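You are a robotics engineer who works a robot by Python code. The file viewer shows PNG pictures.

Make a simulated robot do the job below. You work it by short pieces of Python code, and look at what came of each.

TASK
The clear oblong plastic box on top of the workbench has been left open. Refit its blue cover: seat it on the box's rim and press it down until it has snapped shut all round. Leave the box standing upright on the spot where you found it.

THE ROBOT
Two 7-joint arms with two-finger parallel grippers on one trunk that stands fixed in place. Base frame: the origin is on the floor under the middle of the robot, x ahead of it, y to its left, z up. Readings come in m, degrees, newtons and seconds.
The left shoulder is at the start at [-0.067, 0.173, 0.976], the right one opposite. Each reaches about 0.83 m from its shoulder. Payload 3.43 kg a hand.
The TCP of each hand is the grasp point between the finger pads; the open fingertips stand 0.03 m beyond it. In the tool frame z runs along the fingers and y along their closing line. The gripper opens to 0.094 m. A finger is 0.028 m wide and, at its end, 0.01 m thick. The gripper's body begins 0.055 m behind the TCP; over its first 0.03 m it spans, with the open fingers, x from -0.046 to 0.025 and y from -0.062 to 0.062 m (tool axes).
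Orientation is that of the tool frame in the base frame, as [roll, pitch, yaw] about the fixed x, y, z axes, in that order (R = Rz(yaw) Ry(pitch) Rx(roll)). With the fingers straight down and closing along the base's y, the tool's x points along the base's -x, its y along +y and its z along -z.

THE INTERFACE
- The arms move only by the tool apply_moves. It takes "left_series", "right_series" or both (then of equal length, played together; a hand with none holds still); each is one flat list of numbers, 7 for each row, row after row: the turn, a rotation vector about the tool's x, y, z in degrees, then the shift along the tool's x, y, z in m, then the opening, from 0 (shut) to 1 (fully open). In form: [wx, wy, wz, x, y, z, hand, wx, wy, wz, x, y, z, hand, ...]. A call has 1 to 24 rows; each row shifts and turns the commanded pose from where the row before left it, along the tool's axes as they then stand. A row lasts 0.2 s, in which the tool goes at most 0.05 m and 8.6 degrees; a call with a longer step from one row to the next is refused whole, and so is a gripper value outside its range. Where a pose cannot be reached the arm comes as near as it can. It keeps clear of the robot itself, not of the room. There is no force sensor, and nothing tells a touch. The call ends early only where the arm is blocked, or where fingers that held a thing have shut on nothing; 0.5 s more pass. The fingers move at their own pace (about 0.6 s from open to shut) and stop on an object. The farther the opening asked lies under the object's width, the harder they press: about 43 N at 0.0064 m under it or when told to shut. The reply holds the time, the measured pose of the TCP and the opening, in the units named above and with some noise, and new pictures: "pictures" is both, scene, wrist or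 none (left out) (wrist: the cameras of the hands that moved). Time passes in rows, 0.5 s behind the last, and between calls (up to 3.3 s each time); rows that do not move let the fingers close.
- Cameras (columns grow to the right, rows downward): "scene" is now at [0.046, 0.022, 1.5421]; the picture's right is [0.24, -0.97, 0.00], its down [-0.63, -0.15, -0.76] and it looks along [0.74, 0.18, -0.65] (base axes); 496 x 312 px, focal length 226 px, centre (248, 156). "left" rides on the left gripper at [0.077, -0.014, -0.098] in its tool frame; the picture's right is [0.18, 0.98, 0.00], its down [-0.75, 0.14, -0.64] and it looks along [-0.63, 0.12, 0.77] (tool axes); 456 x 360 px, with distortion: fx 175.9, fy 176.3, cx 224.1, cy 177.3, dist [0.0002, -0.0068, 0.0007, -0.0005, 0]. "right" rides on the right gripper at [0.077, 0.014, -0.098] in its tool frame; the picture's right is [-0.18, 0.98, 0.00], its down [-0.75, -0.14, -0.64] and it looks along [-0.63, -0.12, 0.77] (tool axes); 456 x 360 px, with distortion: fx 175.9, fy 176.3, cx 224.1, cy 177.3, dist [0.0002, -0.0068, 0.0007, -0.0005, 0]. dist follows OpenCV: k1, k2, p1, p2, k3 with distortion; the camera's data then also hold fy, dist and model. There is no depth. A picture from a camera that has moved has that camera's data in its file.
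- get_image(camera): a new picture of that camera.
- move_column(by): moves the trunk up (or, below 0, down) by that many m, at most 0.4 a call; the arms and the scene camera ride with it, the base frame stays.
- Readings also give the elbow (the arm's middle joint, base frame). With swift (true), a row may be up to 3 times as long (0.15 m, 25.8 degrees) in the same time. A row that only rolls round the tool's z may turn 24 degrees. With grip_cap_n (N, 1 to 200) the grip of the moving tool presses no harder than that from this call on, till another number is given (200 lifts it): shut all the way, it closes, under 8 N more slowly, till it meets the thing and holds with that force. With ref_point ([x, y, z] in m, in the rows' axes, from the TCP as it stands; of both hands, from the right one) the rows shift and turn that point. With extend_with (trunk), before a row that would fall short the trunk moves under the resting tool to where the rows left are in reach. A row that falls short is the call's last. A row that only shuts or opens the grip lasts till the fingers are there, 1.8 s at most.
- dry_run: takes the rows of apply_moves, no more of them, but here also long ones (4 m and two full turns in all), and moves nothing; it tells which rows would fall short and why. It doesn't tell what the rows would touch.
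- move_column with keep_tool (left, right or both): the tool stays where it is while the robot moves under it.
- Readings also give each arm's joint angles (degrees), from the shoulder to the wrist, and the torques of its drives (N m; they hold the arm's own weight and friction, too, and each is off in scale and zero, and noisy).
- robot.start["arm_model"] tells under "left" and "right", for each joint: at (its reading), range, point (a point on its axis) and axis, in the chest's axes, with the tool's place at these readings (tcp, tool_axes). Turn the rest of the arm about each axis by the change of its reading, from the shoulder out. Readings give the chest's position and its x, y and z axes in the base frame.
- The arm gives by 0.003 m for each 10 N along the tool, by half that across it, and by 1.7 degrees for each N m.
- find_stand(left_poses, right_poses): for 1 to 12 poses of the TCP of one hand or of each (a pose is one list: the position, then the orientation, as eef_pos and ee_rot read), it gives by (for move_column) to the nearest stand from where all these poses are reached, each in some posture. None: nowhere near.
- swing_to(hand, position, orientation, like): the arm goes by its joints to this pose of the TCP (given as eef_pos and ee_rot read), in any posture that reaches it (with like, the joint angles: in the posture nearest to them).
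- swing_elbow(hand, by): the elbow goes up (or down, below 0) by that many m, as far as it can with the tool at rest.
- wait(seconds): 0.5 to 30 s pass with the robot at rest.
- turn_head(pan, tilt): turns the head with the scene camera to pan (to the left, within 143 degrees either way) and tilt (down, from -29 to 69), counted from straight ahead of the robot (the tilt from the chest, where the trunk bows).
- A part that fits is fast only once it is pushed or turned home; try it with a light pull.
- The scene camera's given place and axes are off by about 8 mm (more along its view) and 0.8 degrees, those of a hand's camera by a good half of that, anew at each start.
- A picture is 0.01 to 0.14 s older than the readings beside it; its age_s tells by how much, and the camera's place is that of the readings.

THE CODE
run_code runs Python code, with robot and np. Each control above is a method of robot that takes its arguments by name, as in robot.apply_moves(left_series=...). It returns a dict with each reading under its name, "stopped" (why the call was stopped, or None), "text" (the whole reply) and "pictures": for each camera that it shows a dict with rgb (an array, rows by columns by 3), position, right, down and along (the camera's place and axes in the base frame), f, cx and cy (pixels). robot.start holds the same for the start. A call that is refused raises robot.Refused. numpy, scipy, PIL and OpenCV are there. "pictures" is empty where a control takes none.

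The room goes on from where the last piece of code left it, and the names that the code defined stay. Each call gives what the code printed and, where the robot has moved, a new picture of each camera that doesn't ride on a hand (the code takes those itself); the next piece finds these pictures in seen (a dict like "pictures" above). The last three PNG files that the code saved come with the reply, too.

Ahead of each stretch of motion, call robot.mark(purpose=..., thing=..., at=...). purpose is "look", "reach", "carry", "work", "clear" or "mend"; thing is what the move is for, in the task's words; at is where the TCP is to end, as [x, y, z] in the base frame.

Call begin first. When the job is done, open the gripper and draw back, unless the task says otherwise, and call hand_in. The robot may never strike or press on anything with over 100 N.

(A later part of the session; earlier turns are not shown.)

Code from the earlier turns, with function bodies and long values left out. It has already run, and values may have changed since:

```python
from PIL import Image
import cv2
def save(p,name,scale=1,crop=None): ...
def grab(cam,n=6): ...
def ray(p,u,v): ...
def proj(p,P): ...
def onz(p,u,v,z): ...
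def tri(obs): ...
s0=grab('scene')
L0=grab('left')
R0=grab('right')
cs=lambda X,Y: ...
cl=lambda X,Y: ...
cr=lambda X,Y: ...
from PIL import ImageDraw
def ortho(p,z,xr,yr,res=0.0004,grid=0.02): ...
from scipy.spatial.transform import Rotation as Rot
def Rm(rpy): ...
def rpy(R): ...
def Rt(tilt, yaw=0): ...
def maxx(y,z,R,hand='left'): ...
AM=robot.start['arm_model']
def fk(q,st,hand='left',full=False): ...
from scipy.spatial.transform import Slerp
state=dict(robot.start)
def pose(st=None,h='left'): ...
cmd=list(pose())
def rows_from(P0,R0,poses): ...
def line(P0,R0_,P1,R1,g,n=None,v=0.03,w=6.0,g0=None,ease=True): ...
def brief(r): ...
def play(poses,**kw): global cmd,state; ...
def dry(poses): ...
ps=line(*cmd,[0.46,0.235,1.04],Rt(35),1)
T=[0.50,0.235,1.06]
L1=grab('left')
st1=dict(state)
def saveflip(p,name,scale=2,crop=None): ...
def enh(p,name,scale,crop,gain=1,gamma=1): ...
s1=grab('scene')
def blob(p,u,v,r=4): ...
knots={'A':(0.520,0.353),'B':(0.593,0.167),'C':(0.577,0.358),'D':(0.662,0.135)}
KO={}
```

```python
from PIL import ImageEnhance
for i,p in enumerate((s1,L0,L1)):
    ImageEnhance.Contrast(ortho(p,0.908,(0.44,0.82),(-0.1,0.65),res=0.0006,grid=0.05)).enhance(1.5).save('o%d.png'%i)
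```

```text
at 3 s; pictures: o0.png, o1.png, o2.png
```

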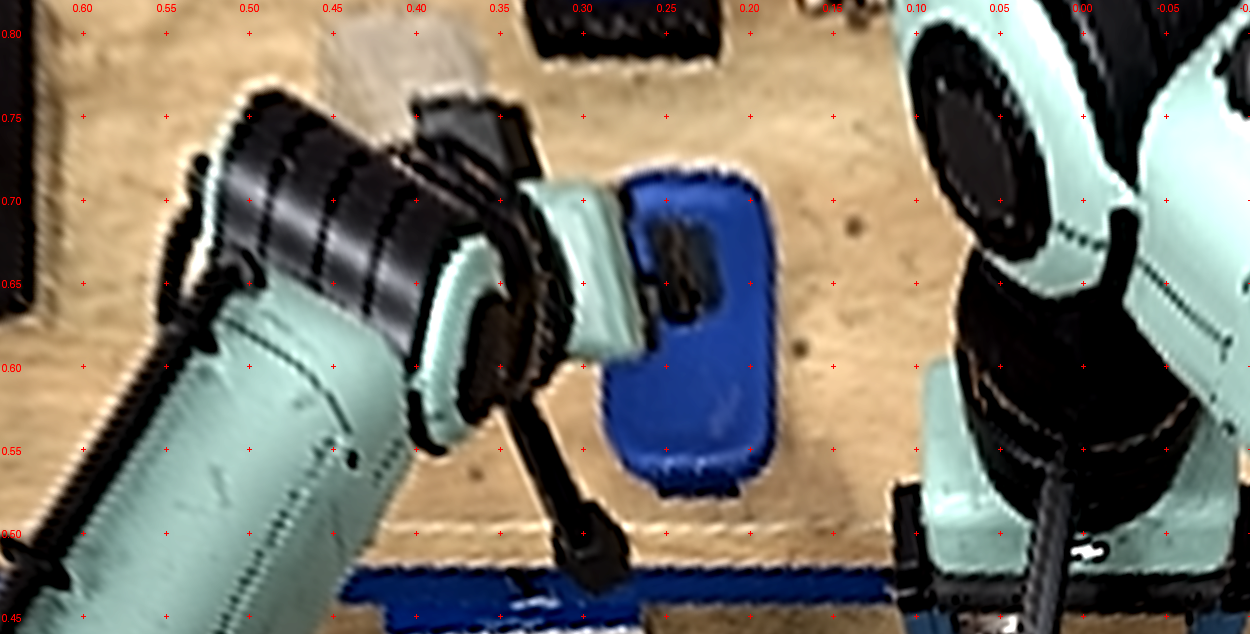

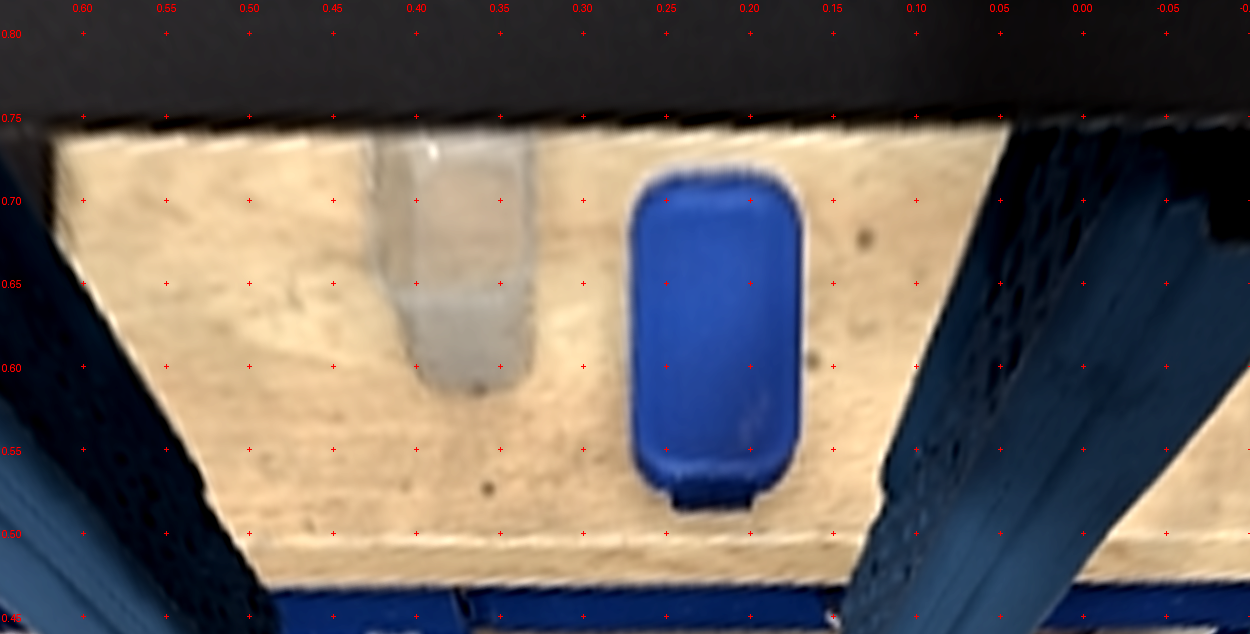

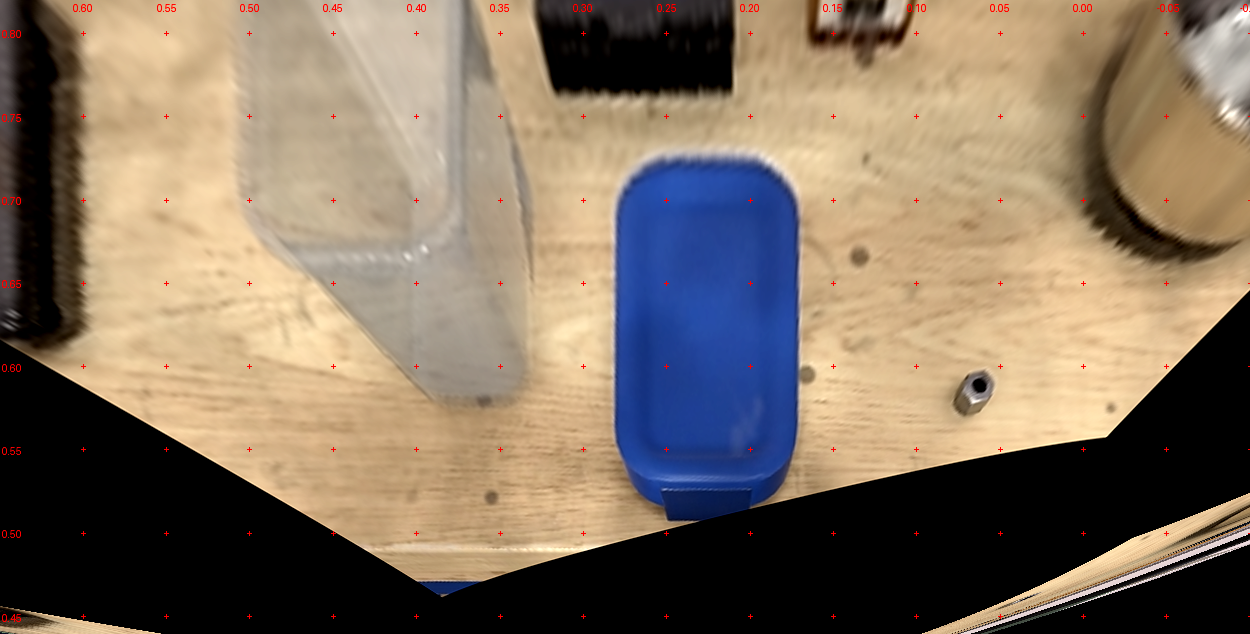

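```python
enh(L0,'a.png',10,(90,115,180,220),1,0.6)
enh(L0,'b.png',10,(255,135,345,240),1,0.6)
enh(L1,'c.png',5,(0,90,230,250),1,0.8)
```

```text
at 3 s; pictures: a.png, b.png, c.png
```

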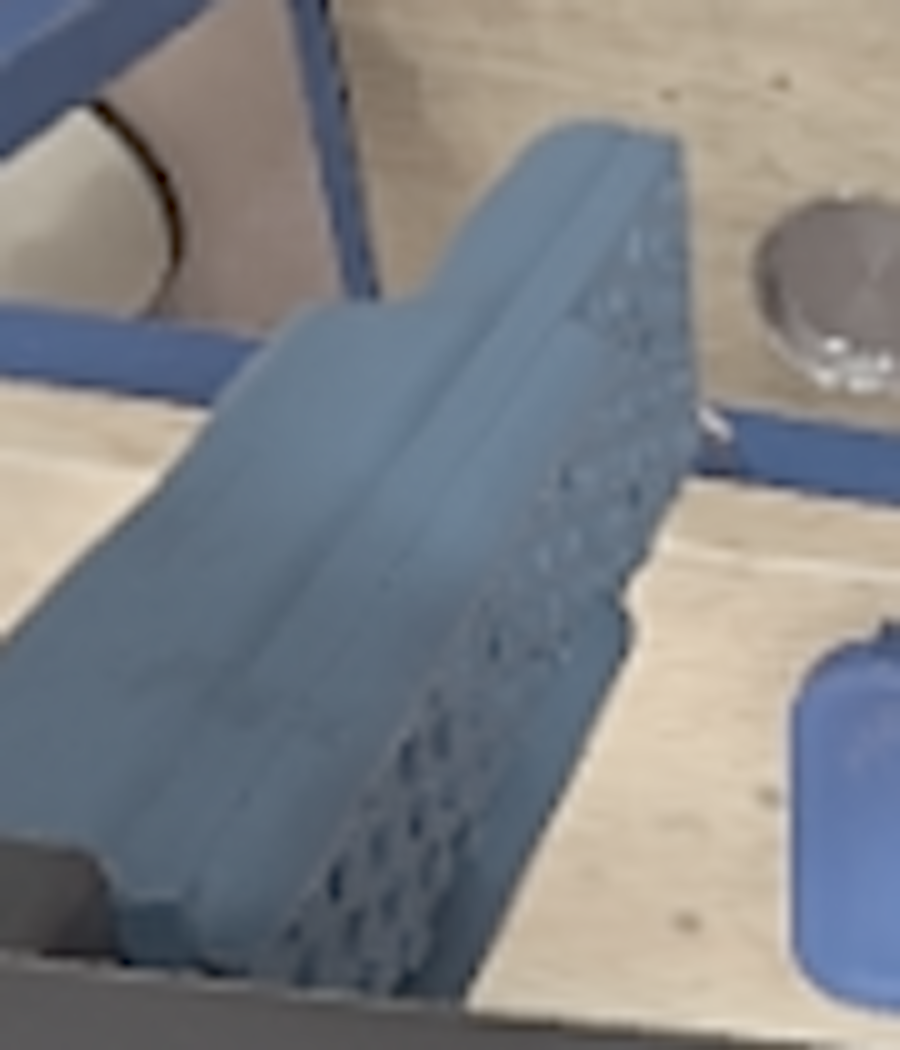

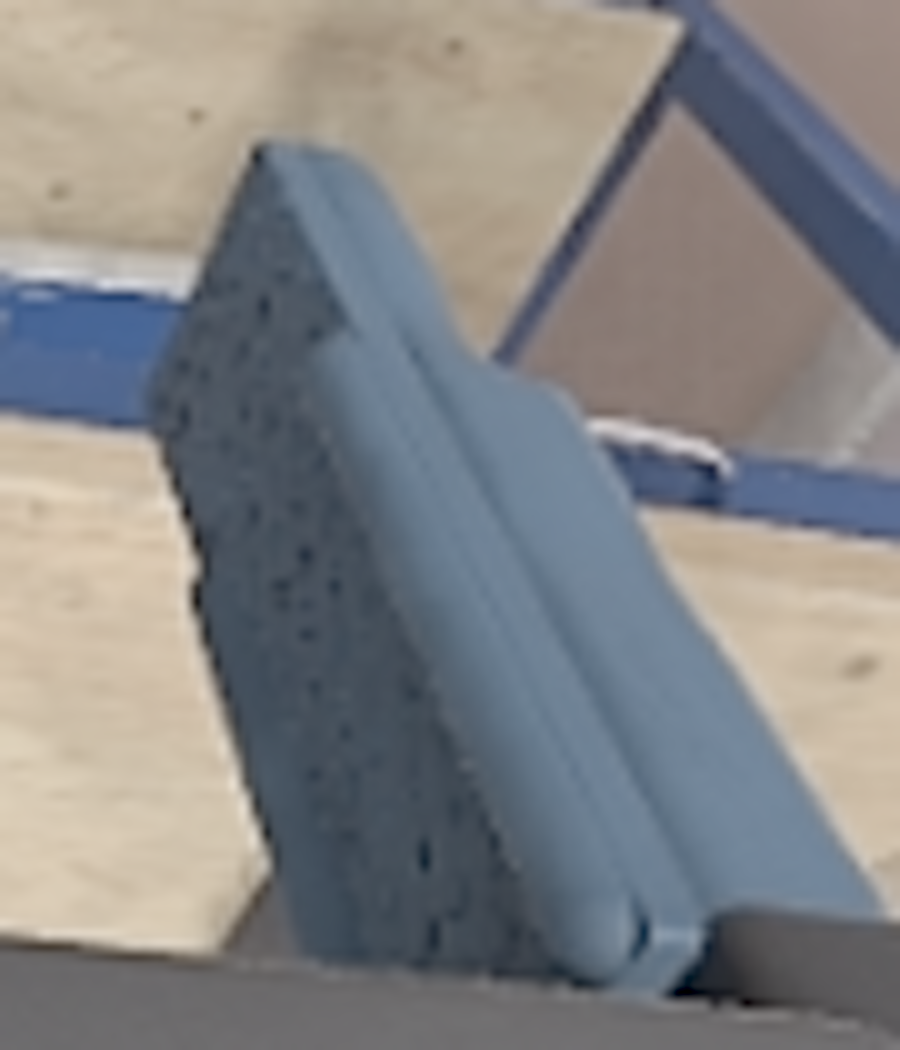

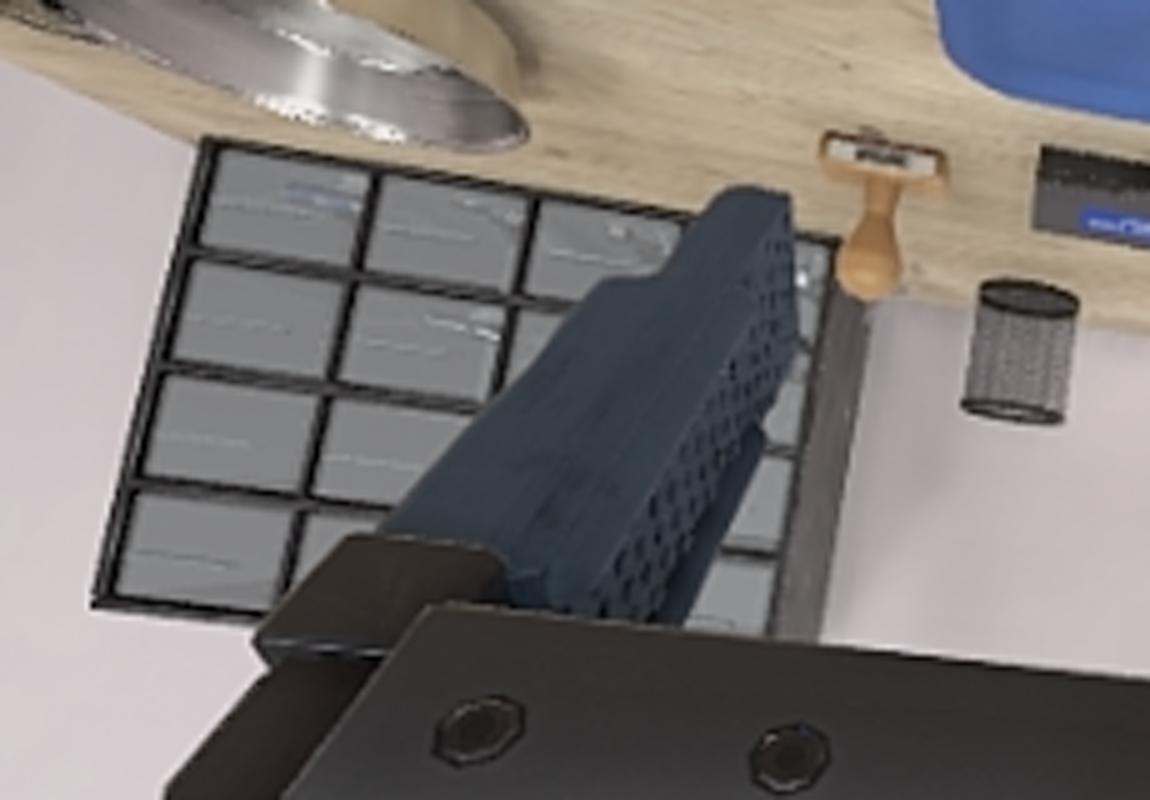

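```python
from scipy.optimize import least_squares
st0=dict(robot.start)
P,R=pose(st1)
Cm=np.stack([L1['right'],L1['down'],L1['along']],1)
tC=R.T@(L1['position']-P);RC=R.T@Cm
print(tC,RC)
P,R=pose(st0);print(R.T@(L0['position']-P),R.T@np.stack([L0['right'],L0['down'],L0['along']],1))
toolcam=dict(L1);toolcam.update(position=np.array([0.077,-0.0144,-0.098]),right=np.array([0.1842,0.9829,0]),down=np.array([-0.7537,0.1413,-0.6419]),along=np.array([-0.6309,0.1182,0.7669]))
FT=np.array([[.014,-.047,.03],[-.014,-.047,.03],[.014,.047,.03],[-.014,.047,.03]])
FTuv=np.array([[157.5,128],[159.5,159.5],[280.3,148.8],[268.7,175.5]])
print(proj(toolcam,FT)-FTuv)
for i in range(4):
    q=robot.get_image(camera='left')['pictures']['left'];print(q['position'],q['along'])
def adj(p,e):
    q=dict(p);C=np.stack([p['right'],p['down'],p['along']],1)
    U,_,Vt=np.linalg.svd(C);C=U@Vt
    C2=C@Rot.from_rotvec(e[3:6]).as_matrix()
    q.update(position=p['position']+C@e[:3],right=C2[:,0],down=C2[:,1],along=C2[:,2]);return q
def o2uv(p,X,Y): return tuple(proj(p,[0.82-Y*0.0006,0.65-X*0.0006,0.908])[0])
obs=[ # name,camname,uv,sigma
('A','L0',o2uv(L0,488,488),.25),('A','L1',o2uv(L1,491,497),.3),('A','s',o2uv(s1,475,473),.3),('A','R0',(395.5,168.6),.4),
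('B','L0',o2uv(L0,812,361),.3),('B','L1',o2uv(L1,806,374),.3),('B','s',o2uv(s1,800,348),.3),
('C','L0',o2uv(L0,480,390),.35),('C','L1',o2uv(L1,484,401),.4),('C','s',cs(253,466)[1:],.4),('C','R0',cr(380,224)[1:],.5),
('D','L0',o2uv(L0,865,238),.25),('D','L1',o2uv(L1,859,256),.3),('D','s',o2uv(s1,853,227),.3),
('E','L0',o2uv(L0,860,326),.6),('E','L1',o2uv(L1,853,342),1.2),
('F','L0',o2uv(L0,294,295),.6),('F','L1',o2uv(L1,300,312),1.2),
('G','L0',o2uv(L0,407,485),.5),('G','L1',o2uv(L1,409,495),1.5),
('H','L1',o2uv(L1,1110,407),.4),('H','R0',tuple(proj(R0,[1.1-442*.0012,1.1-933*.0012,0.91])[0]),.5),
('I','L1',o2uv(L1,552,93),.7),('I','s',o2uv(s1,535,58),.7),
('J','L1',o2uv(L1,733,93),.7),('J','s',o2uv(s1,720,58),.7),
]
cams={'L0':(L0,0),'L1':(L1,0),'s':(s0,1),'R0':(R0,2)}
names=sorted(set(o[0] for o in obs))
def unpack(x):
    E=x[:18].reshape(3,6);z=x[18];X=x[19:19+2*len(names)].reshape(-1,2);N=x[19+2*len(names):].reshape(-1,6)
    return E,z,X,N
def res(x,useft=True):
    E,z,X,N=unpack(x);out=[]
    cc={k:adj(p,E[i]+N[j]) for j,(k,(p,i)) in enumerate(cams.items())}
    for n,c,uv,s in obs: out+=list((proj(cc[c],np.r_[X[names.index(n)],z])[0]-uv)/s)
    out+=list(E[0]/np.r_[[.003]*3,[.005]*3])+list(E[2]/np.r_[[.003]*3,[.005]*3])+list(E[1]/np.r_[.005,.005,.008,[.009]*3])
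    out+=list((N/np.r_[[.0004]*3,[.001]*3]).ravel())
    if useft: out+=list(((proj(adj(toolcam,E[0]),FT)-FTuv)/0.7).ravel())
    return np.array(out)
def runba(useft=True):
    x0=np.r_[np.zeros(18),0.908,np.concatenate([onz(cams[[o for o in obs if o[0]==n][0][1]][0],*[o for o in obs if o[0]==n][0][2],0.908)[:2] for n in names]),np.zeros(6*len(cams))]
    sol=least_squares(res,x0,args=(useft,),x_scale=0.003)
    sd=np.sqrt(np.diag(np.linalg.inv(sol.jac.T@sol.jac)))
    E,z,X,N=unpack(sol.x);print('cost',sol.cost,'z',z,sd[18]);print(E);print(sd[:6]);print(dict(zip(names,X)))
    return E,z,X,N
runba(False);E,zt,X,N=runba(True)
```

```text
[ 0.0788 -0.0135 -0.0981] [[ 0.1826 -0.7539 -0.6311]
 [ 0.9832  0.1402  0.117 ]
 [ 0.0002 -0.6418  0.7668]]
[ 0.0787 -0.0141 -0.0978] [[ 0.1842 -0.7537 -0.6309]
 [ 0.9829  0.1424  0.1169]
 [ 0.0018 -0.6417  0.7671]]
[[ 9.3293 -2.3273]
 [ 8.0027 -3.3156]
 [ 2.811  -3.0412]
 [ 2.4638 -3.4953]]
[0.3741 0.2195 1.0741] [ 0.9883  0.1182 -0.0964]
[0.3741 0.2195 1.0741] [ 0.9883  0.1182 -0.0964]
[0.3741 0.2195 1.0741] [ 0.9883  0.1182 -0.0964]
[0.3741 0.2195 1.0741] [ 0.9883  0.1182 -0.0964]
cost 4.160483266516408 z 0.9007660035586643 0.0031535647943805134
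[[ 0.0003 -0.0011  0.0028  0.0045  0.0044  0.0002]
 [ 0.0001  0.0029 -0.0016 -0.0089  0.0022 -0.0041]
 [ 0.      0.0017  0.0006 -0.0021 -0.0004  0.0003]]
[0.0025 0.0023 0.0017 0.0034 0.0026 0.0031]
{'A': array([0.5277, 0.3606]), 'B': array([0.6041, 0.166 ]), 'C': array([0.5869, 0.3651]), 'D': array([0.6766, 0.1339]), 'E': array([0.6242, 0.137 ]), 'F': array([0.6416, 0.4782]), 'G': array([0.5286, 0.4102]), 'H': array([ 0.5845, -0.0218]), 'I': array([0.7751, 0.3233]), 'J': array([0.7756, 0.2122])}
cost 8.438992561735201 z 0.897311520691716 0.0012856470467560845
[[ 0.0038 -0.0035  0.0061 -0.0007  0.0038 -0.001 ]
 [-0.0005  0.0027 -0.002  -0.0069  0.0012 -0.0053]
 [ 0.0012  0.0021  0.0019 -0.0027 -0.0001 -0.0002]]
[0.0005 0.0005 0.0007 0.0027 0.0025 0.0027]
{'A': array([0.5317, 0.3646]), 'B': array([0.6092, 0.1689]), 'C': array([0.5915, 0.3693]), 'D': array([0.6827, 0.1365]), 'E': array([0.6295, 0.1397]), 'F': array([0.6466, 0.4831]), 'G': array([0.5325, 0.4143]), 'H': array([ 0.5896, -0.0205]), 'I': array([0.7826, 0.3278]), 'J': array([0.7832, 0.2155])}
at 3 s; pictures: none, as the robot has not moved
```

```python
enh(R0,'a.png',10,(105,135,195,235),1,0.6)
enh(R0,'b.png',10,(270,112,360,212),1,0.6)
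enh(L1,'c.png',12,(175,0,285,70),1.3,0.7)
toolcam['position']=np.array([0.0785,-0.014,-0.098])
def onx(p,u,v,x):
    o,d=ray(p,u,v);return o+d*(x-o[0])/d[0]
for (u,v),x in zip(FTuv,FT[:,0]): print(onx(toolcam,u,v,x))
print('pad',onx(toolcam,255+31-.5,135+35-.5,0.012),onx(toolcam,255+35-.5,135+32.5-.5,0.014),onx(toolcam,255+19-.5,135+59-.5,-0.014),onx(toolcam,90+63.5-.5,115+62-.5,-0.014))
P,R=pose(st0,'right');print(R.T@(R0['position']-P),R.T@np.stack([R0['right'],R0['down'],R0['along']],1))
```

```text
[ 0.014  -0.0527  0.0267]
[-0.014  -0.0522  0.0256]
[0.014  0.0447 0.0268]
[-0.014   0.0447  0.0261]
pad [0.012  0.0428 0.0012] [0.014  0.0452 0.0021] [-0.014   0.0441  0.003 ] [-0.014  -0.0508  0.0035]
[ 0.0763  0.0137 -0.0984] [[-0.1838 -0.7528 -0.6321]
 [ 0.9829 -0.1402 -0.1189]
 [ 0.0009 -0.6432  0.7657]]
at 3 s; pictures: a.png, b.png, c.png
```

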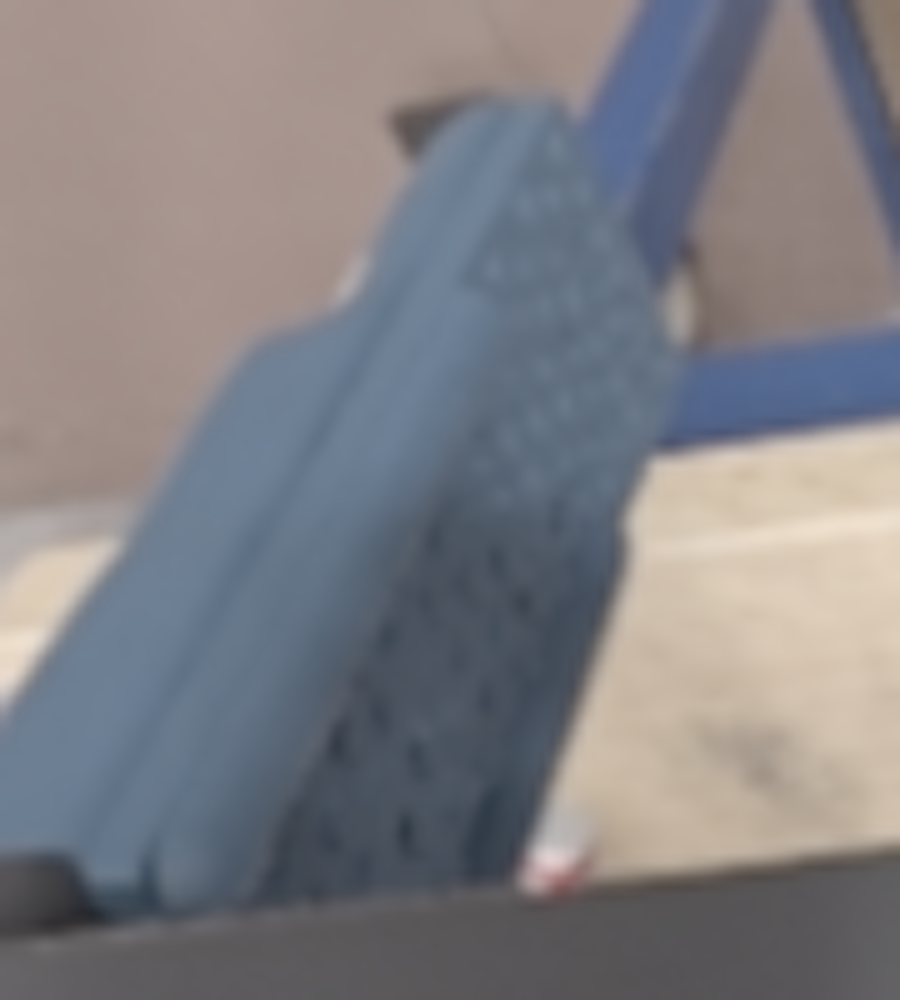

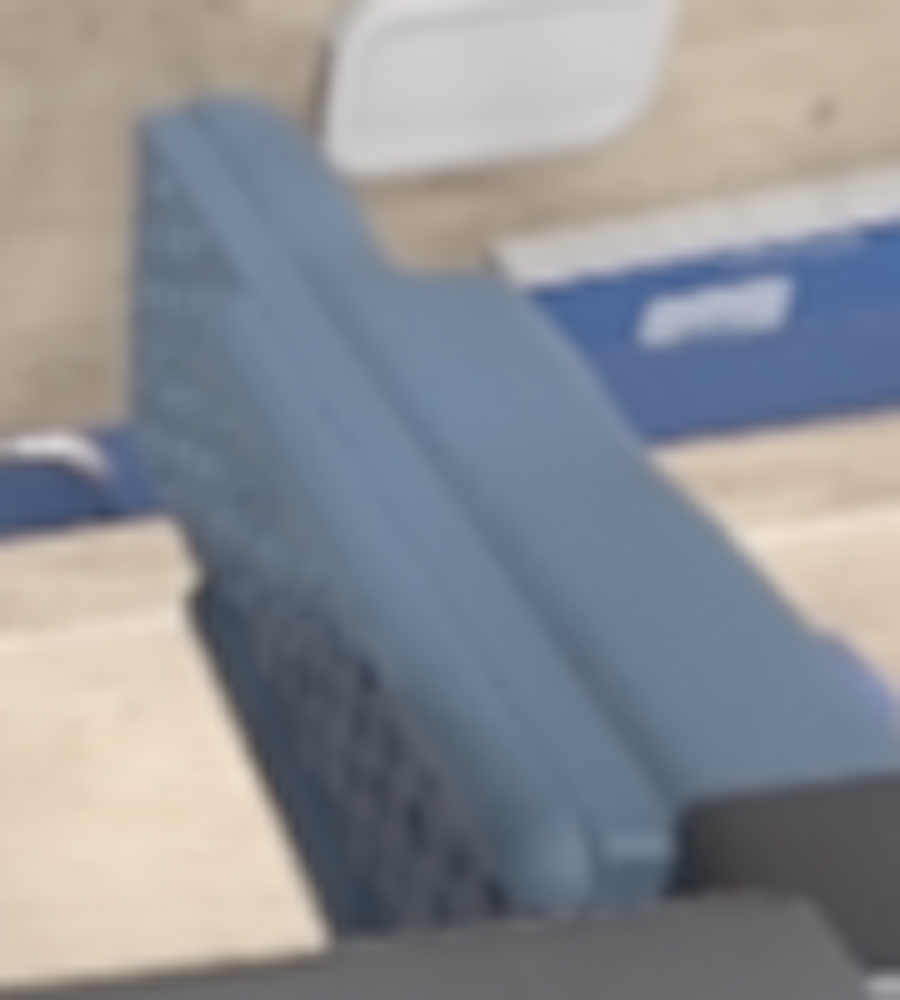

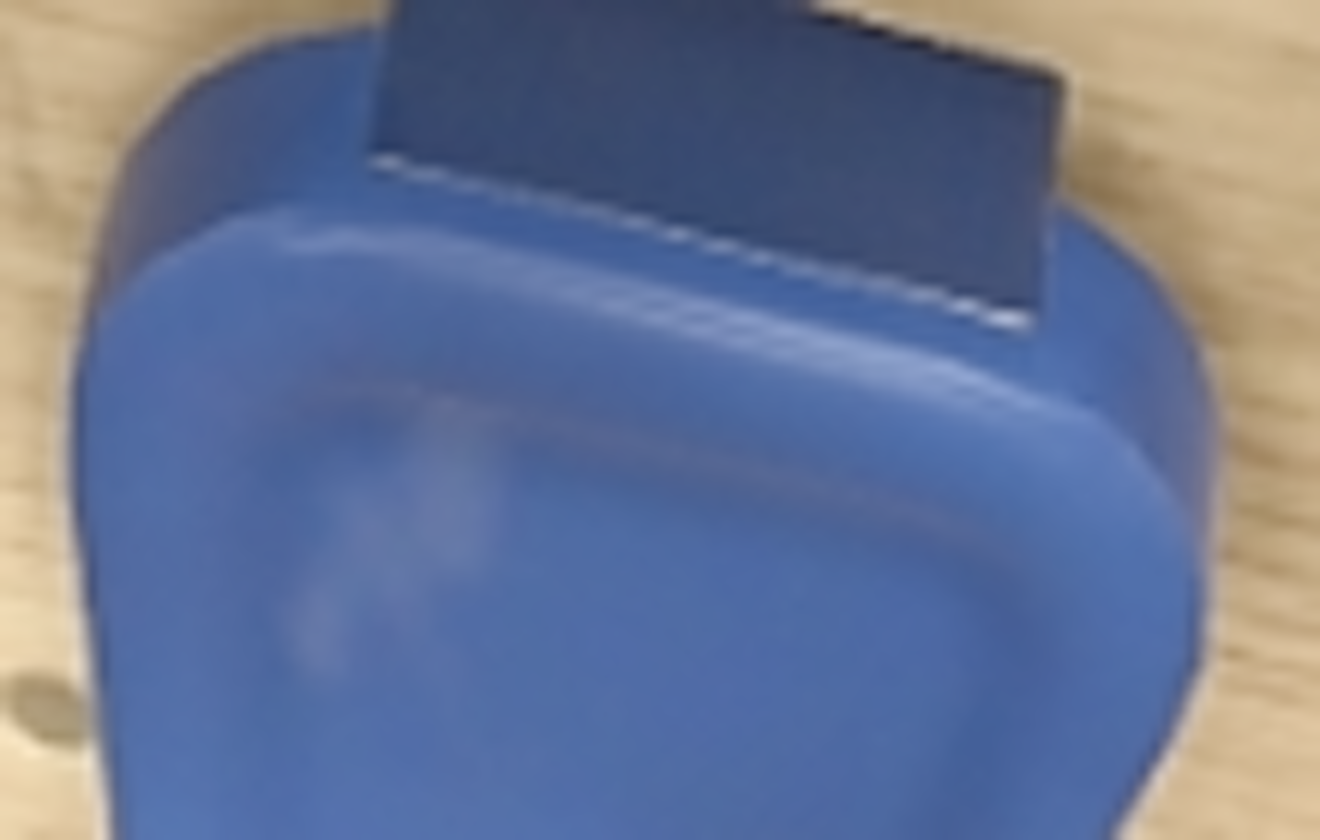

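```python
toolcamR=dict(R0);toolcamR.update(position=np.array([0.0765,0.014,-0.0984]),right=np.array([-0.1842,0.9829,0]),down=np.array([-0.7537,-0.1413,-0.6419]),along=np.array([-0.6309,-0.1182,0.7669]))
FTuvR=np.array([[160,144.5],[173,170],[283.3,123.5],[282.3,155]])
for (u,v),x in zip(FTuvR,FT[:,0]): print(onx(toolcamR,u,v,x))
res_old=res
def res(x,useft=True):
    E=x[:18].reshape(3,6)
    return np.r_[res_old(x,True),((proj(adj(toolcamR,E[2]),FT)-FTuvR)/0.8).ravel()]
E,zt,X,N=runba(True)
cc={k:adj(p,E[i]+N[j]) for j,(k,(p,i)) in enumerate(cams.items())}
from scipy.spatial import ConvexHull
from scipy.ndimage import map_coordinates
def rrect(L,W,r,n=10):
    pts=[]
    for k,(sx,sy) in enumerate([(1,1),(-1,1),(-1,-1),(1,-1)]):
        a=np.linspace(k*np.pi/2,(k+1)*np.pi/2,n)
        pts+=list(np.stack([sx*(L/2-r)+r*np.cos(a),sy*(W/2-r)+r*np.sin(a)],1))
    return np.array(pts)
def ring(cx,cy,z,yaw,L,W,r,n=10):
    p=rrect(L,W,r,n);c,s=np.cos(yaw),np.sin(yaw)
    return np.stack([cx+c*p[:,0]-s*p[:,1],cy+s*p[:,0]+c*p[:,1],np.full(len(p),z)],1)
def blue_contour(p,seed,up=4):
    a=np.asarray(p['rgb'],np.float32)
    b=a[...,2]-a[...,0]
    bu=cv2.resize(b,None,fx=up,fy=up,interpolation=cv2.INTER_LINEAR)
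    m=(bu>8).astype(np.uint8)
    n,lab=cv2.connectedComponents(m);m=(lab==lab[int(seed[1]*up),int(seed[0]*up)]).astype(np.uint8)
    c=max(cv2.findContours(m,cv2.RETR_EXTERNAL,cv2.CHAIN_APPROX_NONE)[0],key=len)[:,0].astype(float)
    return ((c+.5)/up-.5)[::6]
def sdist(poly_pts,q):
    h=ConvexHull(poly_pts);return (q@h.equations[:,:2].T+h.equations[:,2]).max(1)
conts={k:blue_contour(cc[k],proj(cc[k],[0.61,0.228,0.915])[0]) for k in ('L0','L1','s')}
for k in conts:
    c=conts[k];W_=np.array([onz(cc[k],u,v,zt) for u,v in c])
    keep=~((W_[:,0]<0.55)&(np.abs(W_[:,1]-0.228)<0.031))&(c[:,1]>1);conts[k]=c[keep]
def lidpts(x,zb=None):
    cx,cy,yaw,L,W,r,z0,z1=x
    return np.r_[ring(cx,cy,z0,yaw,L,W,r),ring(cx,cy,z1-0.002,yaw,L,W,r),ring(cx,cy,z1,yaw,L-.004,W-.004,r-.002)]
def lres(x):
    return np.concatenate([(sdist(proj(cc[k],lidpts(x[:8])),conts[k])-x[8])*w for k,w in (('L0',1),('L1',1),('s',.6))]+[[x[8]*10]])
sol=least_squares(lres,[0.61,0.228,0,0.18,0.1,0.028,zt,zt+0.018,0],x_scale=0.003,loss='soft_l1',f_scale=0.4)
print(sol.x,np.std(sol.fun));lid0=sol.x[:8]
def overlay(p,curves,name,scale,crop,gain=1,gamma=1):
    enh(p,name,scale,crop,gain,gamma);im=Image.open(name);d=ImageDraw.Draw(im)
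    for c,col in curves:
        uv=(proj(p,c)+.5-np.array(crop[:2]))*scale
        d.line([tuple(q) for q in uv]+[tuple(uv[0])],fill=col,width=1)
    im.save(name)
Lp=lidpts(lid0)
overlay(cc['L1'],[(Lp[:40],'red'),(Lp[80:],'yellow')],'a.png',8,(160,0,290,125),1,0.7)
f=lambda X,Y:(cc['L1'],175+X/12-.5,Y/12-.5)
for X,Y in ((1068,75),(1035,325),(368,160)):
    print([onz(*f(X,Y),z) for z in (zt,zt+0.005,zt+0.015,zt+0.02)])
print(tri([f(1068,75),(cc['L0'],)+cl(332,140)[1:],(cc['s'],)+cs(470,665)[1:]]))
```

```text
[ 0.014  -0.0524  0.0324]
[-0.014  -0.0519  0.0331]
[0.014  0.0486 0.0317]
[-0.014   0.0482  0.0303]
cost 17.54266064808821 z 0.8988741125899424 0.0011868703964840921
[[ 0.0032 -0.0024  0.0067 -0.0001  0.0039  0.    ]
 [-0.0006  0.0026  0.0001 -0.0067  0.0011 -0.0046]
 [ 0.0006 -0.0017  0.0061 -0.0103  0.0057  0.0022]]
[0.0005 0.0005 0.0007 0.0026 0.0024 0.0024]
{'A': array([0.5317, 0.3638]), 'B': array([0.6085, 0.1689]), 'C': array([0.5912, 0.3685]), 'D': array([0.6815, 0.1366]), 'E': array([0.6286, 0.1399]), 'F': array([0.6462, 0.4819]), 'G': array([0.5325, 0.4134]), 'H': array([ 0.5886, -0.019 ]), 'I': array([0.7812, 0.327 ]), 'J': array([0.7816, 0.2153])}
[ 0.6032  0.2299 -0.0021  0.1728  0.0975  0.0331  0.9082  0.9251 -0.0212] 0.21504490404502855
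[array([0.5176, 0.2547, 0.8989]), array([0.5136, 0.2538, 0.9039]), array([0.5056, 0.2519, 0.9139]), array([0.5016, 0.251 , 0.9189])]
[array([0.537 , 0.2589, 0.8989]), array([0.5324, 0.2579, 0.9039]), array([0.5233, 0.2558, 0.9139]), array([0.5187, 0.2547, 0.9189])]
[array([0.5376, 0.2027, 0.8989]), array([0.533 , 0.2033, 0.9039]), array([0.5238, 0.2044, 0.9139]), array([0.5192, 0.205 , 0.9189])]
(array([0.5187, 0.2537, 0.8986]), [np.float64(0.0012404232344769045), np.float64(0.0005183471397003351), np.float64(0.0008172309960690873)])
at 3 s; pictures: a.png
```

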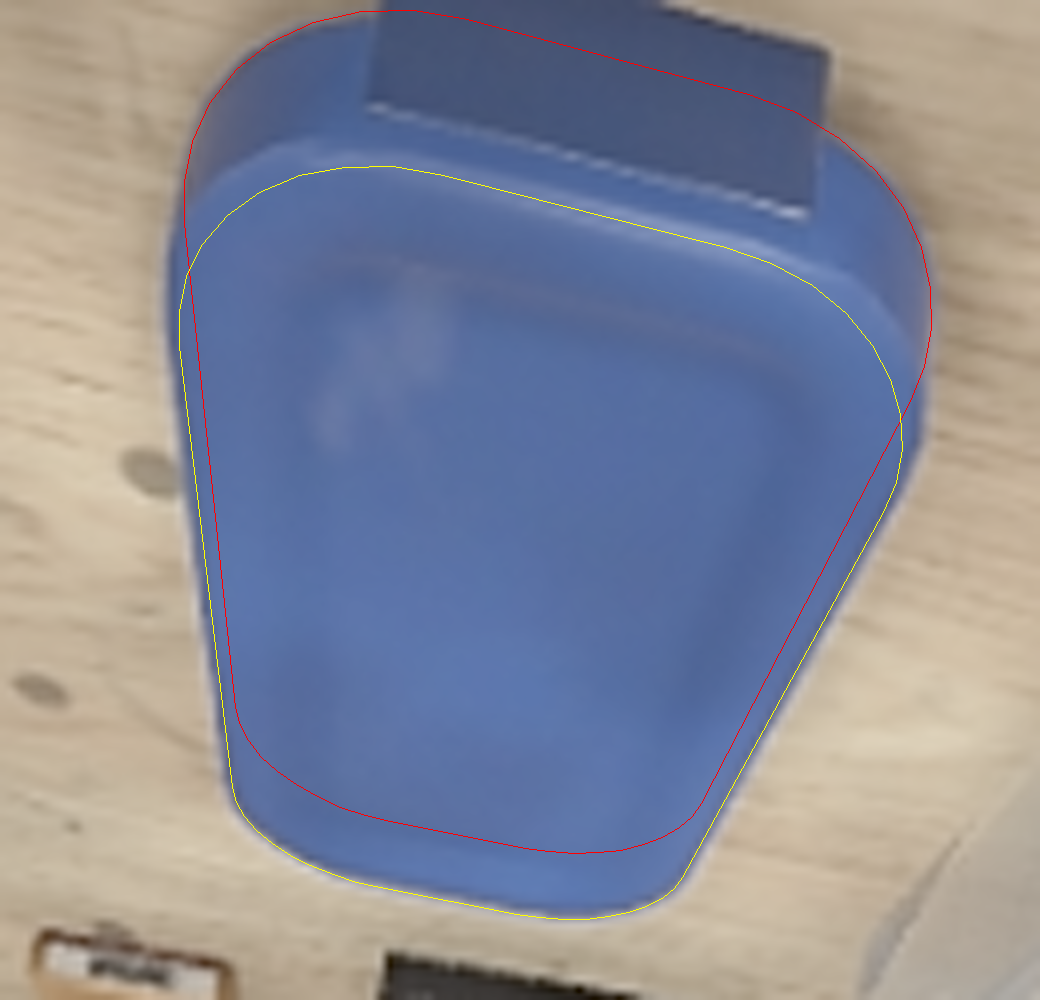

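```python
def lidpts2(x):
    cx,cy,yaw,L,W,r,z0,z1,pit=x
    P=lidpts(x[:8]);P[:,2]+=pit*(P[:,0]-cx);return P
def fitlid():
    def lres(x):
        return np.concatenate([(sdist(proj(cc[k],lidpts2(x[:9])),conts[k])-x[9])*w for k,w in (('L0',1),('L1',1),('s',.6))]+[[x[9]*10]])
    sol=least_squares(lres,[0.61,0.228,0,0.18,0.1,0.028,zt,zt+0.018,0,0],x_scale=0.003,loss='soft_l1',f_scale=0.4)
    print('LID',sol.x,np.std(sol.fun));return sol.x
for g in (0.047,0.0505,0.0495,0.0488):
    FT[:,1]=np.sign(FT[:,1])*g;print('gap',2*g)
    E,zt,X,N=runba(True)
    cc={k:adj(p,E[i]+N[j]) for j,(k,(p,i)) in enumerate(cams.items())}
    lid0=fitlid()
ims=[ImageEnhance.Contrast(ortho(cc[k],0.957,(0.54,0.77),(0.30,0.44),res=0.0003,grid=0.02)).enhance(2.5) for k in ('L1','s','L0')]
im=Image.new('RGB',(sum(i.width for i in ims),ims[0].height));x=0
for i in ims: im.paste(i,(x,0));x+=i.width
im.save('a.png')
```

```text
gap 0.094
cost 17.54266064808821 z 0.8988741125899424 0.0011868703964840921
[[ 0.0032 -0.0024  0.0067 -0.0001  0.0039  0.    ]
 [-0.0006  0.0026  0.0001 -0.0067  0.0011 -0.0046]
 [ 0.0006 -0.0017  0.0061 -0.0103  0.0057  0.0022]]
[0.0005 0.0005 0.0007 0.0026 0.0024 0.0024]
{'A': array([0.5317, 0.3638]), 'B': array([0.6085, 0.1689]), 'C': array([0.5912, 0.3685]), 'D': array([0.6815, 0.1366]), 'E': array([0.6286, 0.1399]), 'F': array([0.6462, 0.4819]), 'G': array([0.5325, 0.4134]), 'H': array([ 0.5886, -0.019 ]), 'I': array([0.7812, 0.327 ]), 'J': array([0.7816, 0.2153])}
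LID [ 0.6032  0.2299 -0.0021  0.1728  0.0976  0.0331  0.9082  0.9251  0.0009
 -0.0225] 0.21503994733189877
gap 0.101
cost 12.567492659758368 z 0.901130713758568 0.001201224356420517
[[ 0.0028  0.0002 -0.0007  0.0097  0.0062  0.0018]
 [-0.0009  0.0033 -0.0026 -0.0114 -0.0009 -0.0025]
 [ 0.0016  0.0012 -0.002   0.0017  0.0009 -0.0026]]
[0.0005 0.0006 0.0007 0.0026 0.0024 0.0025]
{'A': array([0.5236, 0.3635]), 'B': array([0.5995, 0.1687]), 'C': array([0.5825, 0.3678]), 'D': array([0.6714, 0.1368]), 'E': array([0.6195, 0.1397]), 'F': array([0.6372, 0.481 ]), 'G': array([0.5245, 0.4132]), 'H': array([ 0.5801, -0.0189]), 'I': array([0.769 , 0.3256]), 'J': array([0.7693, 0.2149])}
LID [ 0.5947  0.2294 -0.0009  0.173   0.0975  0.0333  0.9103  0.927  -0.0082
 -0.025 ] 0.22044678959632819
gap 0.099
cost 7.9381815257328725 z 0.9004807883501129 0.0011970219288254139
[[ 0.0029 -0.0005  0.0014  0.0069  0.0056  0.0013]
 [-0.0008  0.0031 -0.0018 -0.0101 -0.0004 -0.0031]
 [ 0.0013  0.0004  0.0003 -0.0016  0.0023 -0.0012]]
[0.0005 0.0005 0.0007 0.0026 0.0024 0.0024]
{'A': array([0.5258, 0.3636]), 'B': array([0.602 , 0.1688]), 'C': array([0.585, 0.368]), 'D': array([0.6742, 0.1367]), 'E': array([0.622 , 0.1398]), 'F': array([0.6397, 0.4813]), 'G': array([0.5268, 0.4133]), 'H': array([ 0.5825, -0.0189]), 'I': array([0.7724, 0.326 ]), 'J': array([0.7727, 0.215 ])}
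LID [ 0.5971  0.2295 -0.0012  0.1728  0.0975  0.0332  0.9097  0.9265 -0.0056
 -0.0245] 0.2184238999475509
gap 0.0976
cost 7.522809276507003 z 0.9000282029058924 0.0011941270165312053
[[ 0.003  -0.0011  0.0028  0.005   0.0051  0.0009]
 [-0.0007  0.003  -0.0013 -0.0091  0.     -0.0035]
 [ 0.0011 -0.0002  0.0019 -0.004   0.0032 -0.0003]]
[0.0005 0.0005 0.0007 0.0026 0.0024 0.0024]
{'A': array([0.5274, 0.3636]), 'B': array([0.6038, 0.1688]), 'C': array([0.5867, 0.3681]), 'D': array([0.6762, 0.1367]), 'E': array([0.6239, 0.1398]), 'F': array([0.6415, 0.4814]), 'G': array([0.5284, 0.4133]), 'H': array([ 0.5842, -0.019 ]), 'I': array([0.7748, 0.3263]), 'J': array([0.7752, 0.2151])}
LID [ 0.5988  0.2296 -0.0015  0.1728  0.0975  0.0332  0.9093  0.9261 -0.0038
 -0.0239] 0.21715938449174127
at 3 s; pictures: a.png
```

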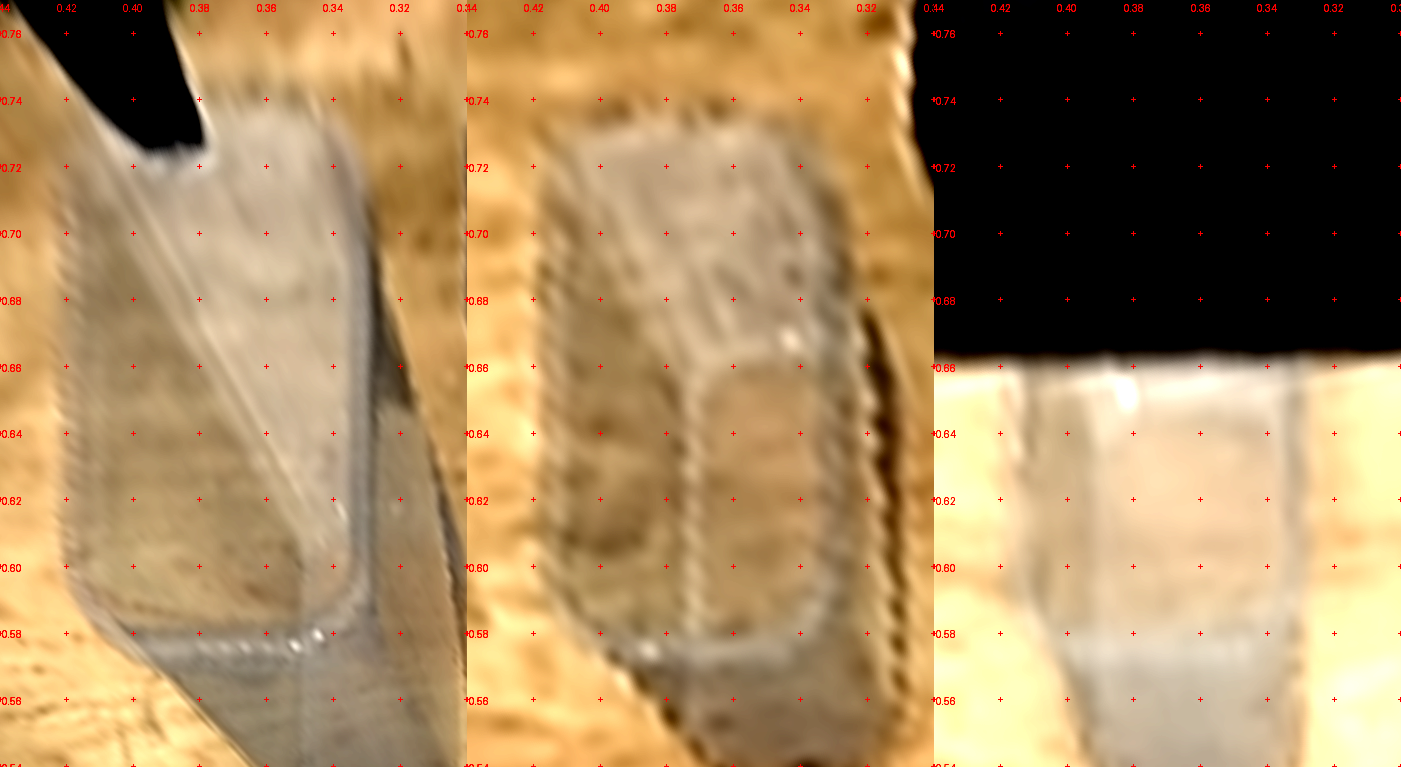

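```python
def Rz(a): return Rot.from_euler('z',a,degrees=True).as_matrix()
def Ru(tilt,yaw=0,roll=180): return Rt(tilt,yaw)@Rz(roll)
def approach(sg,n=24):
    P0=cmd[0];P1=np.array([0.48,0.2296,0.945]);out=[]
    w=np.ones(n);w[0]=w[-1]=0.55;w[1]=w[-2]=0.9;ss=np.cumsum(w)/w.sum()
    for s in ss:
        e=3*s*s-2*s**3
        out.append((P0+(P1-P0)*e,Ru(45+45*s,0,sg*180*s),1))
    return out
rng=np.array(AM['left']['range'])
def ik(P,R,q0,st=None):
    st=st or state
    def f(q):
        p,r=fk(q,st);return np.r_[(p-P)*1000,Rot.from_matrix(r@R.T).as_rotvec(degrees=True)*3,(q-q0)*0.05]
    s=least_squares(f,np.clip(q0,rng[:,0]+.1,rng[:,1]-.1),bounds=(rng[:,0],rng[:,1]));return s.x,np.linalg.norm(s.fun[:6])
for sg in (1,-1):
    ps=approach(sg);rr=np.array(rows_from(*cmd,ps)).reshape(-1,7);print(sg,np.linalg.norm(rr[:,:3],axis=1).max());dry(ps)
    more=[([0.505,0.2296,0.919],Ru(90),1),([0.51,0.24,0.99],Ru(90),1),([0.557,0.372,0.99],Ru(90),1),([0.557,0.372,0.955],Ru(90),1),([0.56,0.372,1.01],Ru(80),1),([0.632,0.367,0.99],Ru(58,14),1),([0.67,0.367,0.99],Ru(62,14),1)]
    dry(ps[2::3]+more)
    q=np.array(state['left_joint angles'])
    for P,R,g in ps[2::3]+more:
        q,e=ik(np.array(P),R,q);print(np.round(q),round(e,2),fk(q,state,full=True)[2][3])
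```

```text
1 8.101798753073037
every row is in reach
every row is in reach
[ 34.   9.  45.  97. -58.  27.  17.] 0.02 [0.0564 0.302  1.246 ]
[ 34.   8.  42. 104. -79.  18.  15.] 0.09 [0.0498 0.2997 1.2499]
[  44.    9.   51.  110. -122.   18.   33.] 0.29 [0.051  0.3108 1.244 ]
[  50.   14.   57.  117. -151.   27.   34.] 0.1 [0.0593 0.3295 1.2297]
[  55.   21.   63.  121. -164.   39.   15.] 0.14 [0.0726 0.3603 1.2003]
[  67.   56.   88.  124. -164.   54.  -44.] 0.83 [0.0846 0.4527 1.04  ]
[  56.  113.  121.  125. -164.   64. -133.] 8.74 [0.0961 0.3567 0.7626]
[  57.  118.  123.  125. -164.   57. -157.] 14.44 [0.0845 0.3421 0.7429]
[  57.  118.  120.  118. -164.   50. -158.] 17.75 [0.0849 0.3408 0.7421]
[  44.  118.  135.  118. -164.   61. -165.] 7.0 [0.1308 0.3083 0.7558]
[  53.  105.  135.   97. -147.   44. -172.] 0.08 [0.1174 0.3782 0.8037]
[  56.  108.  132.   97. -147.   40. -172.] 0.01 [0.1035 0.3762 0.7876]
[  53.   96.  134.   94. -141.   56. -168.] 0.03 [0.1316 0.3982 0.8512]
[  34.   81.  128.   63. -149.   71. -159.] 0.06 [0.2077 0.3432 0.9431]
[  29.   80.  127.   50. -151.   60. -162.] 0.03 [0.223  0.3182 0.9592]
-1 8.101798753073037
every row is in reach
every row is in reach
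[ 30.   9.  41.  97. -56.  27.  55.] 0.1 [0.0559 0.2983 1.2479]
[ 28.   7.  35. 104. -77.  17. 100.] 0.33 [0.0495 0.2947 1.2523]
[  47.   10.   55.  110. -120.   19.  163.] 0.49 [0.0513 0.3149 1.2418]
[  66.   42.   93.  117. -134.   47.  172.] 0.16 [0.0762 0.4276 1.1167]
[  62.   77.  107.  121. -149.   67.  172.] 0.09 [0.1068 0.4445 0.9347]
[  55.  105.  119.  124. -162.   71.  172.] 0.05 [0.1142 0.3766 0.7984]
[  50.  118.  131.  123. -159.   68.  172.] 24.17 [0.1112 0.3238 0.7493]
[  56.  118.  131.  117. -139.   51.  172.] 60.36 [0.0861 0.3446 0.7457]
[  57.  118.  127.  111. -139.   42.  172.] 57.01 [0.0837 0.3445 0.744 ]
[  38.  118.  147.  113. -152.   65.  172.] 40.2 [0.1497 0.288  0.7623]
[  46.  111.  147.   96. -143.   48.  172.] 7.4 [0.1345 0.3419 0.7844]
[  46.  116.  147.   97. -146.   46.  172.] 0.92 [0.1254 0.3276 0.7639]
[  45.  102.  147.   92. -139.   60.  172.] 18.11 [0.1516 0.3613 0.8259]
[  26.   83.  147.   52. -153.   73.  172.] 41.91 [0.2254 0.3117 0.9487]
[   9.   65.  147.    2. -158.   46.  172.] 25.6 [0.2327 0.253  1.0706]
at 3 s; pictures: scene
```

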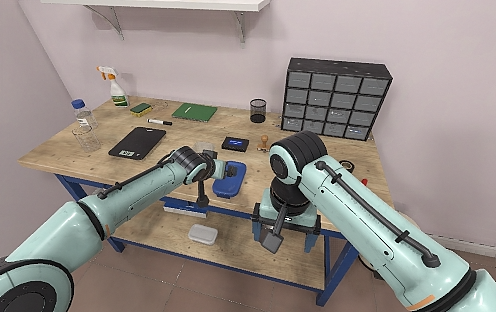

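```python
rs=np.random.default_rng(0);sols=[]
Pp=np.array([0.48,0.2296,0.945])
for i in range(70):
    q0=rs.uniform(rng[:,0],rng[:,1]);q0[:4]=[rs.uniform(10,70),rs.uniform(0,80),rs.uniform(10,110),120]
    q,e=ik(Pp,Ru(90),q0);q,e=ik(Pp,Ru(90),q)
    if e<0.3: sols.append(q)
qn=np.array(state['left_joint angles'])
for q in sorted(sols,key=lambda q:(q[5]>0,q[2])):
    print(np.round(q),'margin',round(np.minimum(q-rng[:,0],rng[:,1]-q).min()),fk(q,state,full=True)[2][3])
```

```text
[ -32.   32.  -48.  126.   -9.  -72. -172.] margin 0 [0.1514 0.186  1.2145]
[ -32.   32.  -48.  126.   -9.  -72. -172.] margin 0 [0.1514 0.186  1.2145]
[ -32.   32.  -48.  126.   -9.  -72. -172.] margin 0 [0.1514 0.186  1.2145]
[ -32.   32.  -48.  126.   -9.  -72. -172.] margin 0 [0.1514 0.186  1.2145]
[ -32.   32.  -48.  126.   -9.  -72. -172.] margin 0 [0.1514 0.186  1.2145]
[ -32.   32.  -48.  126.   -9.  -72. -172.] margin 0 [0.1514 0.186  1.2145]
[ 26.  25.  22. 126. -11. -67. 157.] margin 15 [0.1259 0.3262 1.1864]
[ 29.  26.  25. 126. -12. -67. 155.] margin 17 [0.1246 0.3324 1.183 ]
[ 36.  28.  34. 126. -12. -66. 151.] margin 21 [0.121  0.3486 1.1729]
[ 50.  34.  52. 126. -11. -64. 139.] margin 21 [0.1118 0.3877 1.1404]
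[ 51.  35.  53. 126. -11. -63. 139.] margin 21 [0.1111 0.3904 1.1376]
[ 53.  36.  55. 126. -11. -63. 137.] margin 21 [0.1095 0.3963 1.1312]
[ 56.  40.  61. 126. -11. -62. 132.] margin 21 [0.1059 0.4097 1.1146]
[ 57.  41.  62. 126. -11. -62. 131.] margin 21 [0.105  0.4127 1.1105]
[ 59.  44.  66. 126. -10. -61. 126.] margin 21 [0.1018 0.4234 1.0942]
[ 61.  46.  68. 126. -10. -61. 123.] margin 21 [0.0997 0.4303 1.0821]
[ 62.  49.  70. 126. -10. -60. 120.] margin 21 [0.0979 0.4355 1.0718]
[ 62.  50.  72. 126. -10. -60. 119.] margin 21 [0.0969 0.4383 1.0656]
[ 63.  50.  72. 126. -10. -60. 118.] margin 21 [0.0964 0.4397 1.0623]
[ 64.  53.  74. 126.  -9. -60. 115.] margin 21 [0.0946 0.4444 1.0506]
[ 65.  59.  79. 126.  -8. -59. 107.] margin 21 [0.0904 0.4535 1.0199]
[ 66.  61.  80. 126.  -8. -58. 105.] margin 21 [0.0891 0.4557 1.0095]
[ 66.  61.  81. 126.  -8. -58. 104.] margin 21 [0.0889 0.456  1.0077]
[ 66.  62.  81. 126.  -8. -58. 104.] margin 21 [0.0886 0.4566 1.0045]
[ 66.  65.  83. 126.  -7. -58. 100.] margin 21 [0.0869 0.4587 0.989 ]
[ 67.  65.  83. 126.  -7. -58.  99.] margin 21 [0.0864 0.4591 0.9851]
[ 67.  72.  88. 126.  -5. -57.  91.] margin 21 [0.0833 0.4599 0.9507]
[ 67.  73.  88. 126.  -5. -57.  89.] margin 21 [0.0828 0.4596 0.9446]
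[ 67.  75.  90. 126.  -5. -57.  86.] margin 21 [0.082  0.4586 0.9338]
[ 67.  78.  91. 126.  -4. -56.  83.] margin 21 [0.0811 0.4567 0.9196]
[ 67.  78.  91. 126.  -4. -56.  82.] margin 21 [0.081  0.4564 0.9177]
[ 66.  88.  97. 126.  -1. -56.  69.] margin 21 [0.0789 0.442  0.866 ]
[ 66.  92.  99. 126.  -1. -56.  65.] margin 21 [0.0786 0.4353 0.8505]
[ 66.  93. 100. 126.  -0. -56.  63.] margin 21 [0.0786 0.432  0.8437]
[ 63. 104. 107. 126.   3. -56.  49.] margin 14 [0.0796 0.3993 0.7939]
[ 58. 115. 116. 126.   5. -57.  34.] margin 3 [0.0833 0.3545 0.7516]
[ 57. 118. 119. 126.   6. -57.  29.] margin 0 [0.0848 0.3401 0.7416]
[ 57. 118. 119. 126.   6. -57.  29.] margin 0 [0.0848 0.3401 0.7416]
at 3 s; pictures: none, as the robot has not moved
```

```python
Pp=np.array([0.465,0.2296,0.955])
qg,e=ik(Pp,Ru(90),np.array([54,37,57,126,-11,-63,135.]));print(qg,e)
key=np.array([[sx*.014,sy*.06,.03] for sx in(-1,1) for sy in(-1,1)]+[[.1,-.014,-.098]])
for s in np.linspace(0,1,13):
    P,R=fk(qn+(qg-qn)*s,state);K=key@R.T+P
    print(round(s,2),P,'tips maxx %.3f minz %.3f miny %.3f'%(K[:4,0].max(),K[:4,2].min(),K[:4,1].min()),'cam',K[4])
```

```text
[ 56.0643  34.1848  58.6364 128.9142 -10.1528 -63.7356 136.389 ] 0.005166056916631915
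0.0 [0.499  0.2331 1.0596] tips maxx 0.530 minz 1.028 miny 0.173 cam [0.359  0.2191 1.0582]
0.08 [0.5049 0.2106 1.0383] tips maxx 0.540 minz 0.994 miny 0.146 cam [0.366  0.1875 1.0379]
0.17 [0.5082 0.1907 1.0211] tips maxx 0.547 minz 0.966 miny 0.125 cam [0.3715 0.1579 1.0262]
0.25 [0.5097 0.1744 1.0079] tips maxx 0.553 minz 0.945 miny 0.113 cam [0.3761 0.1327 1.0224]
0.33 [0.5099 0.1622 0.998 ] tips maxx 0.557 minz 0.930 miny 0.109 cam [0.3806 0.114  1.0255]
0.42 [0.5091 0.1548 0.9909] tips maxx 0.559 minz 0.923 miny 0.113 cam [0.3853 0.1033 1.0336]
0.5 [0.5075 0.1523 0.9857] tips maxx 0.560 minz 0.918 miny 0.126 cam [0.39   0.1017 1.0443]
0.58 [0.5049 0.1549 0.9816] tips maxx 0.558 minz 0.915 miny 0.116 cam [0.394  0.1093 1.0553]
0.67 [0.5011 0.1622 0.9778] tips maxx 0.552 minz 0.917 miny 0.110 cam [0.3964 0.1257 1.0643]
0.75 [0.4957 0.1741 0.9736] tips maxx 0.544 minz 0.921 miny 0.114 cam [0.3959 0.1493 1.0697]
0.83 [0.4882 0.1897 0.9685] tips maxx 0.531 minz 0.928 miny 0.125 cam [0.3915 0.1784 1.0702]
0.92 [0.4781 0.2085 0.9624] tips maxx 0.515 minz 0.935 miny 0.144 cam [0.3821 0.2106 1.0652]
1.0 [0.465  0.2296 0.955 ] tips maxx 0.495 minz 0.941 miny 0.170 cam [0.367  0.2436 1.055 ]
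at 3 s; pictures: none, as the robot has not moved
```

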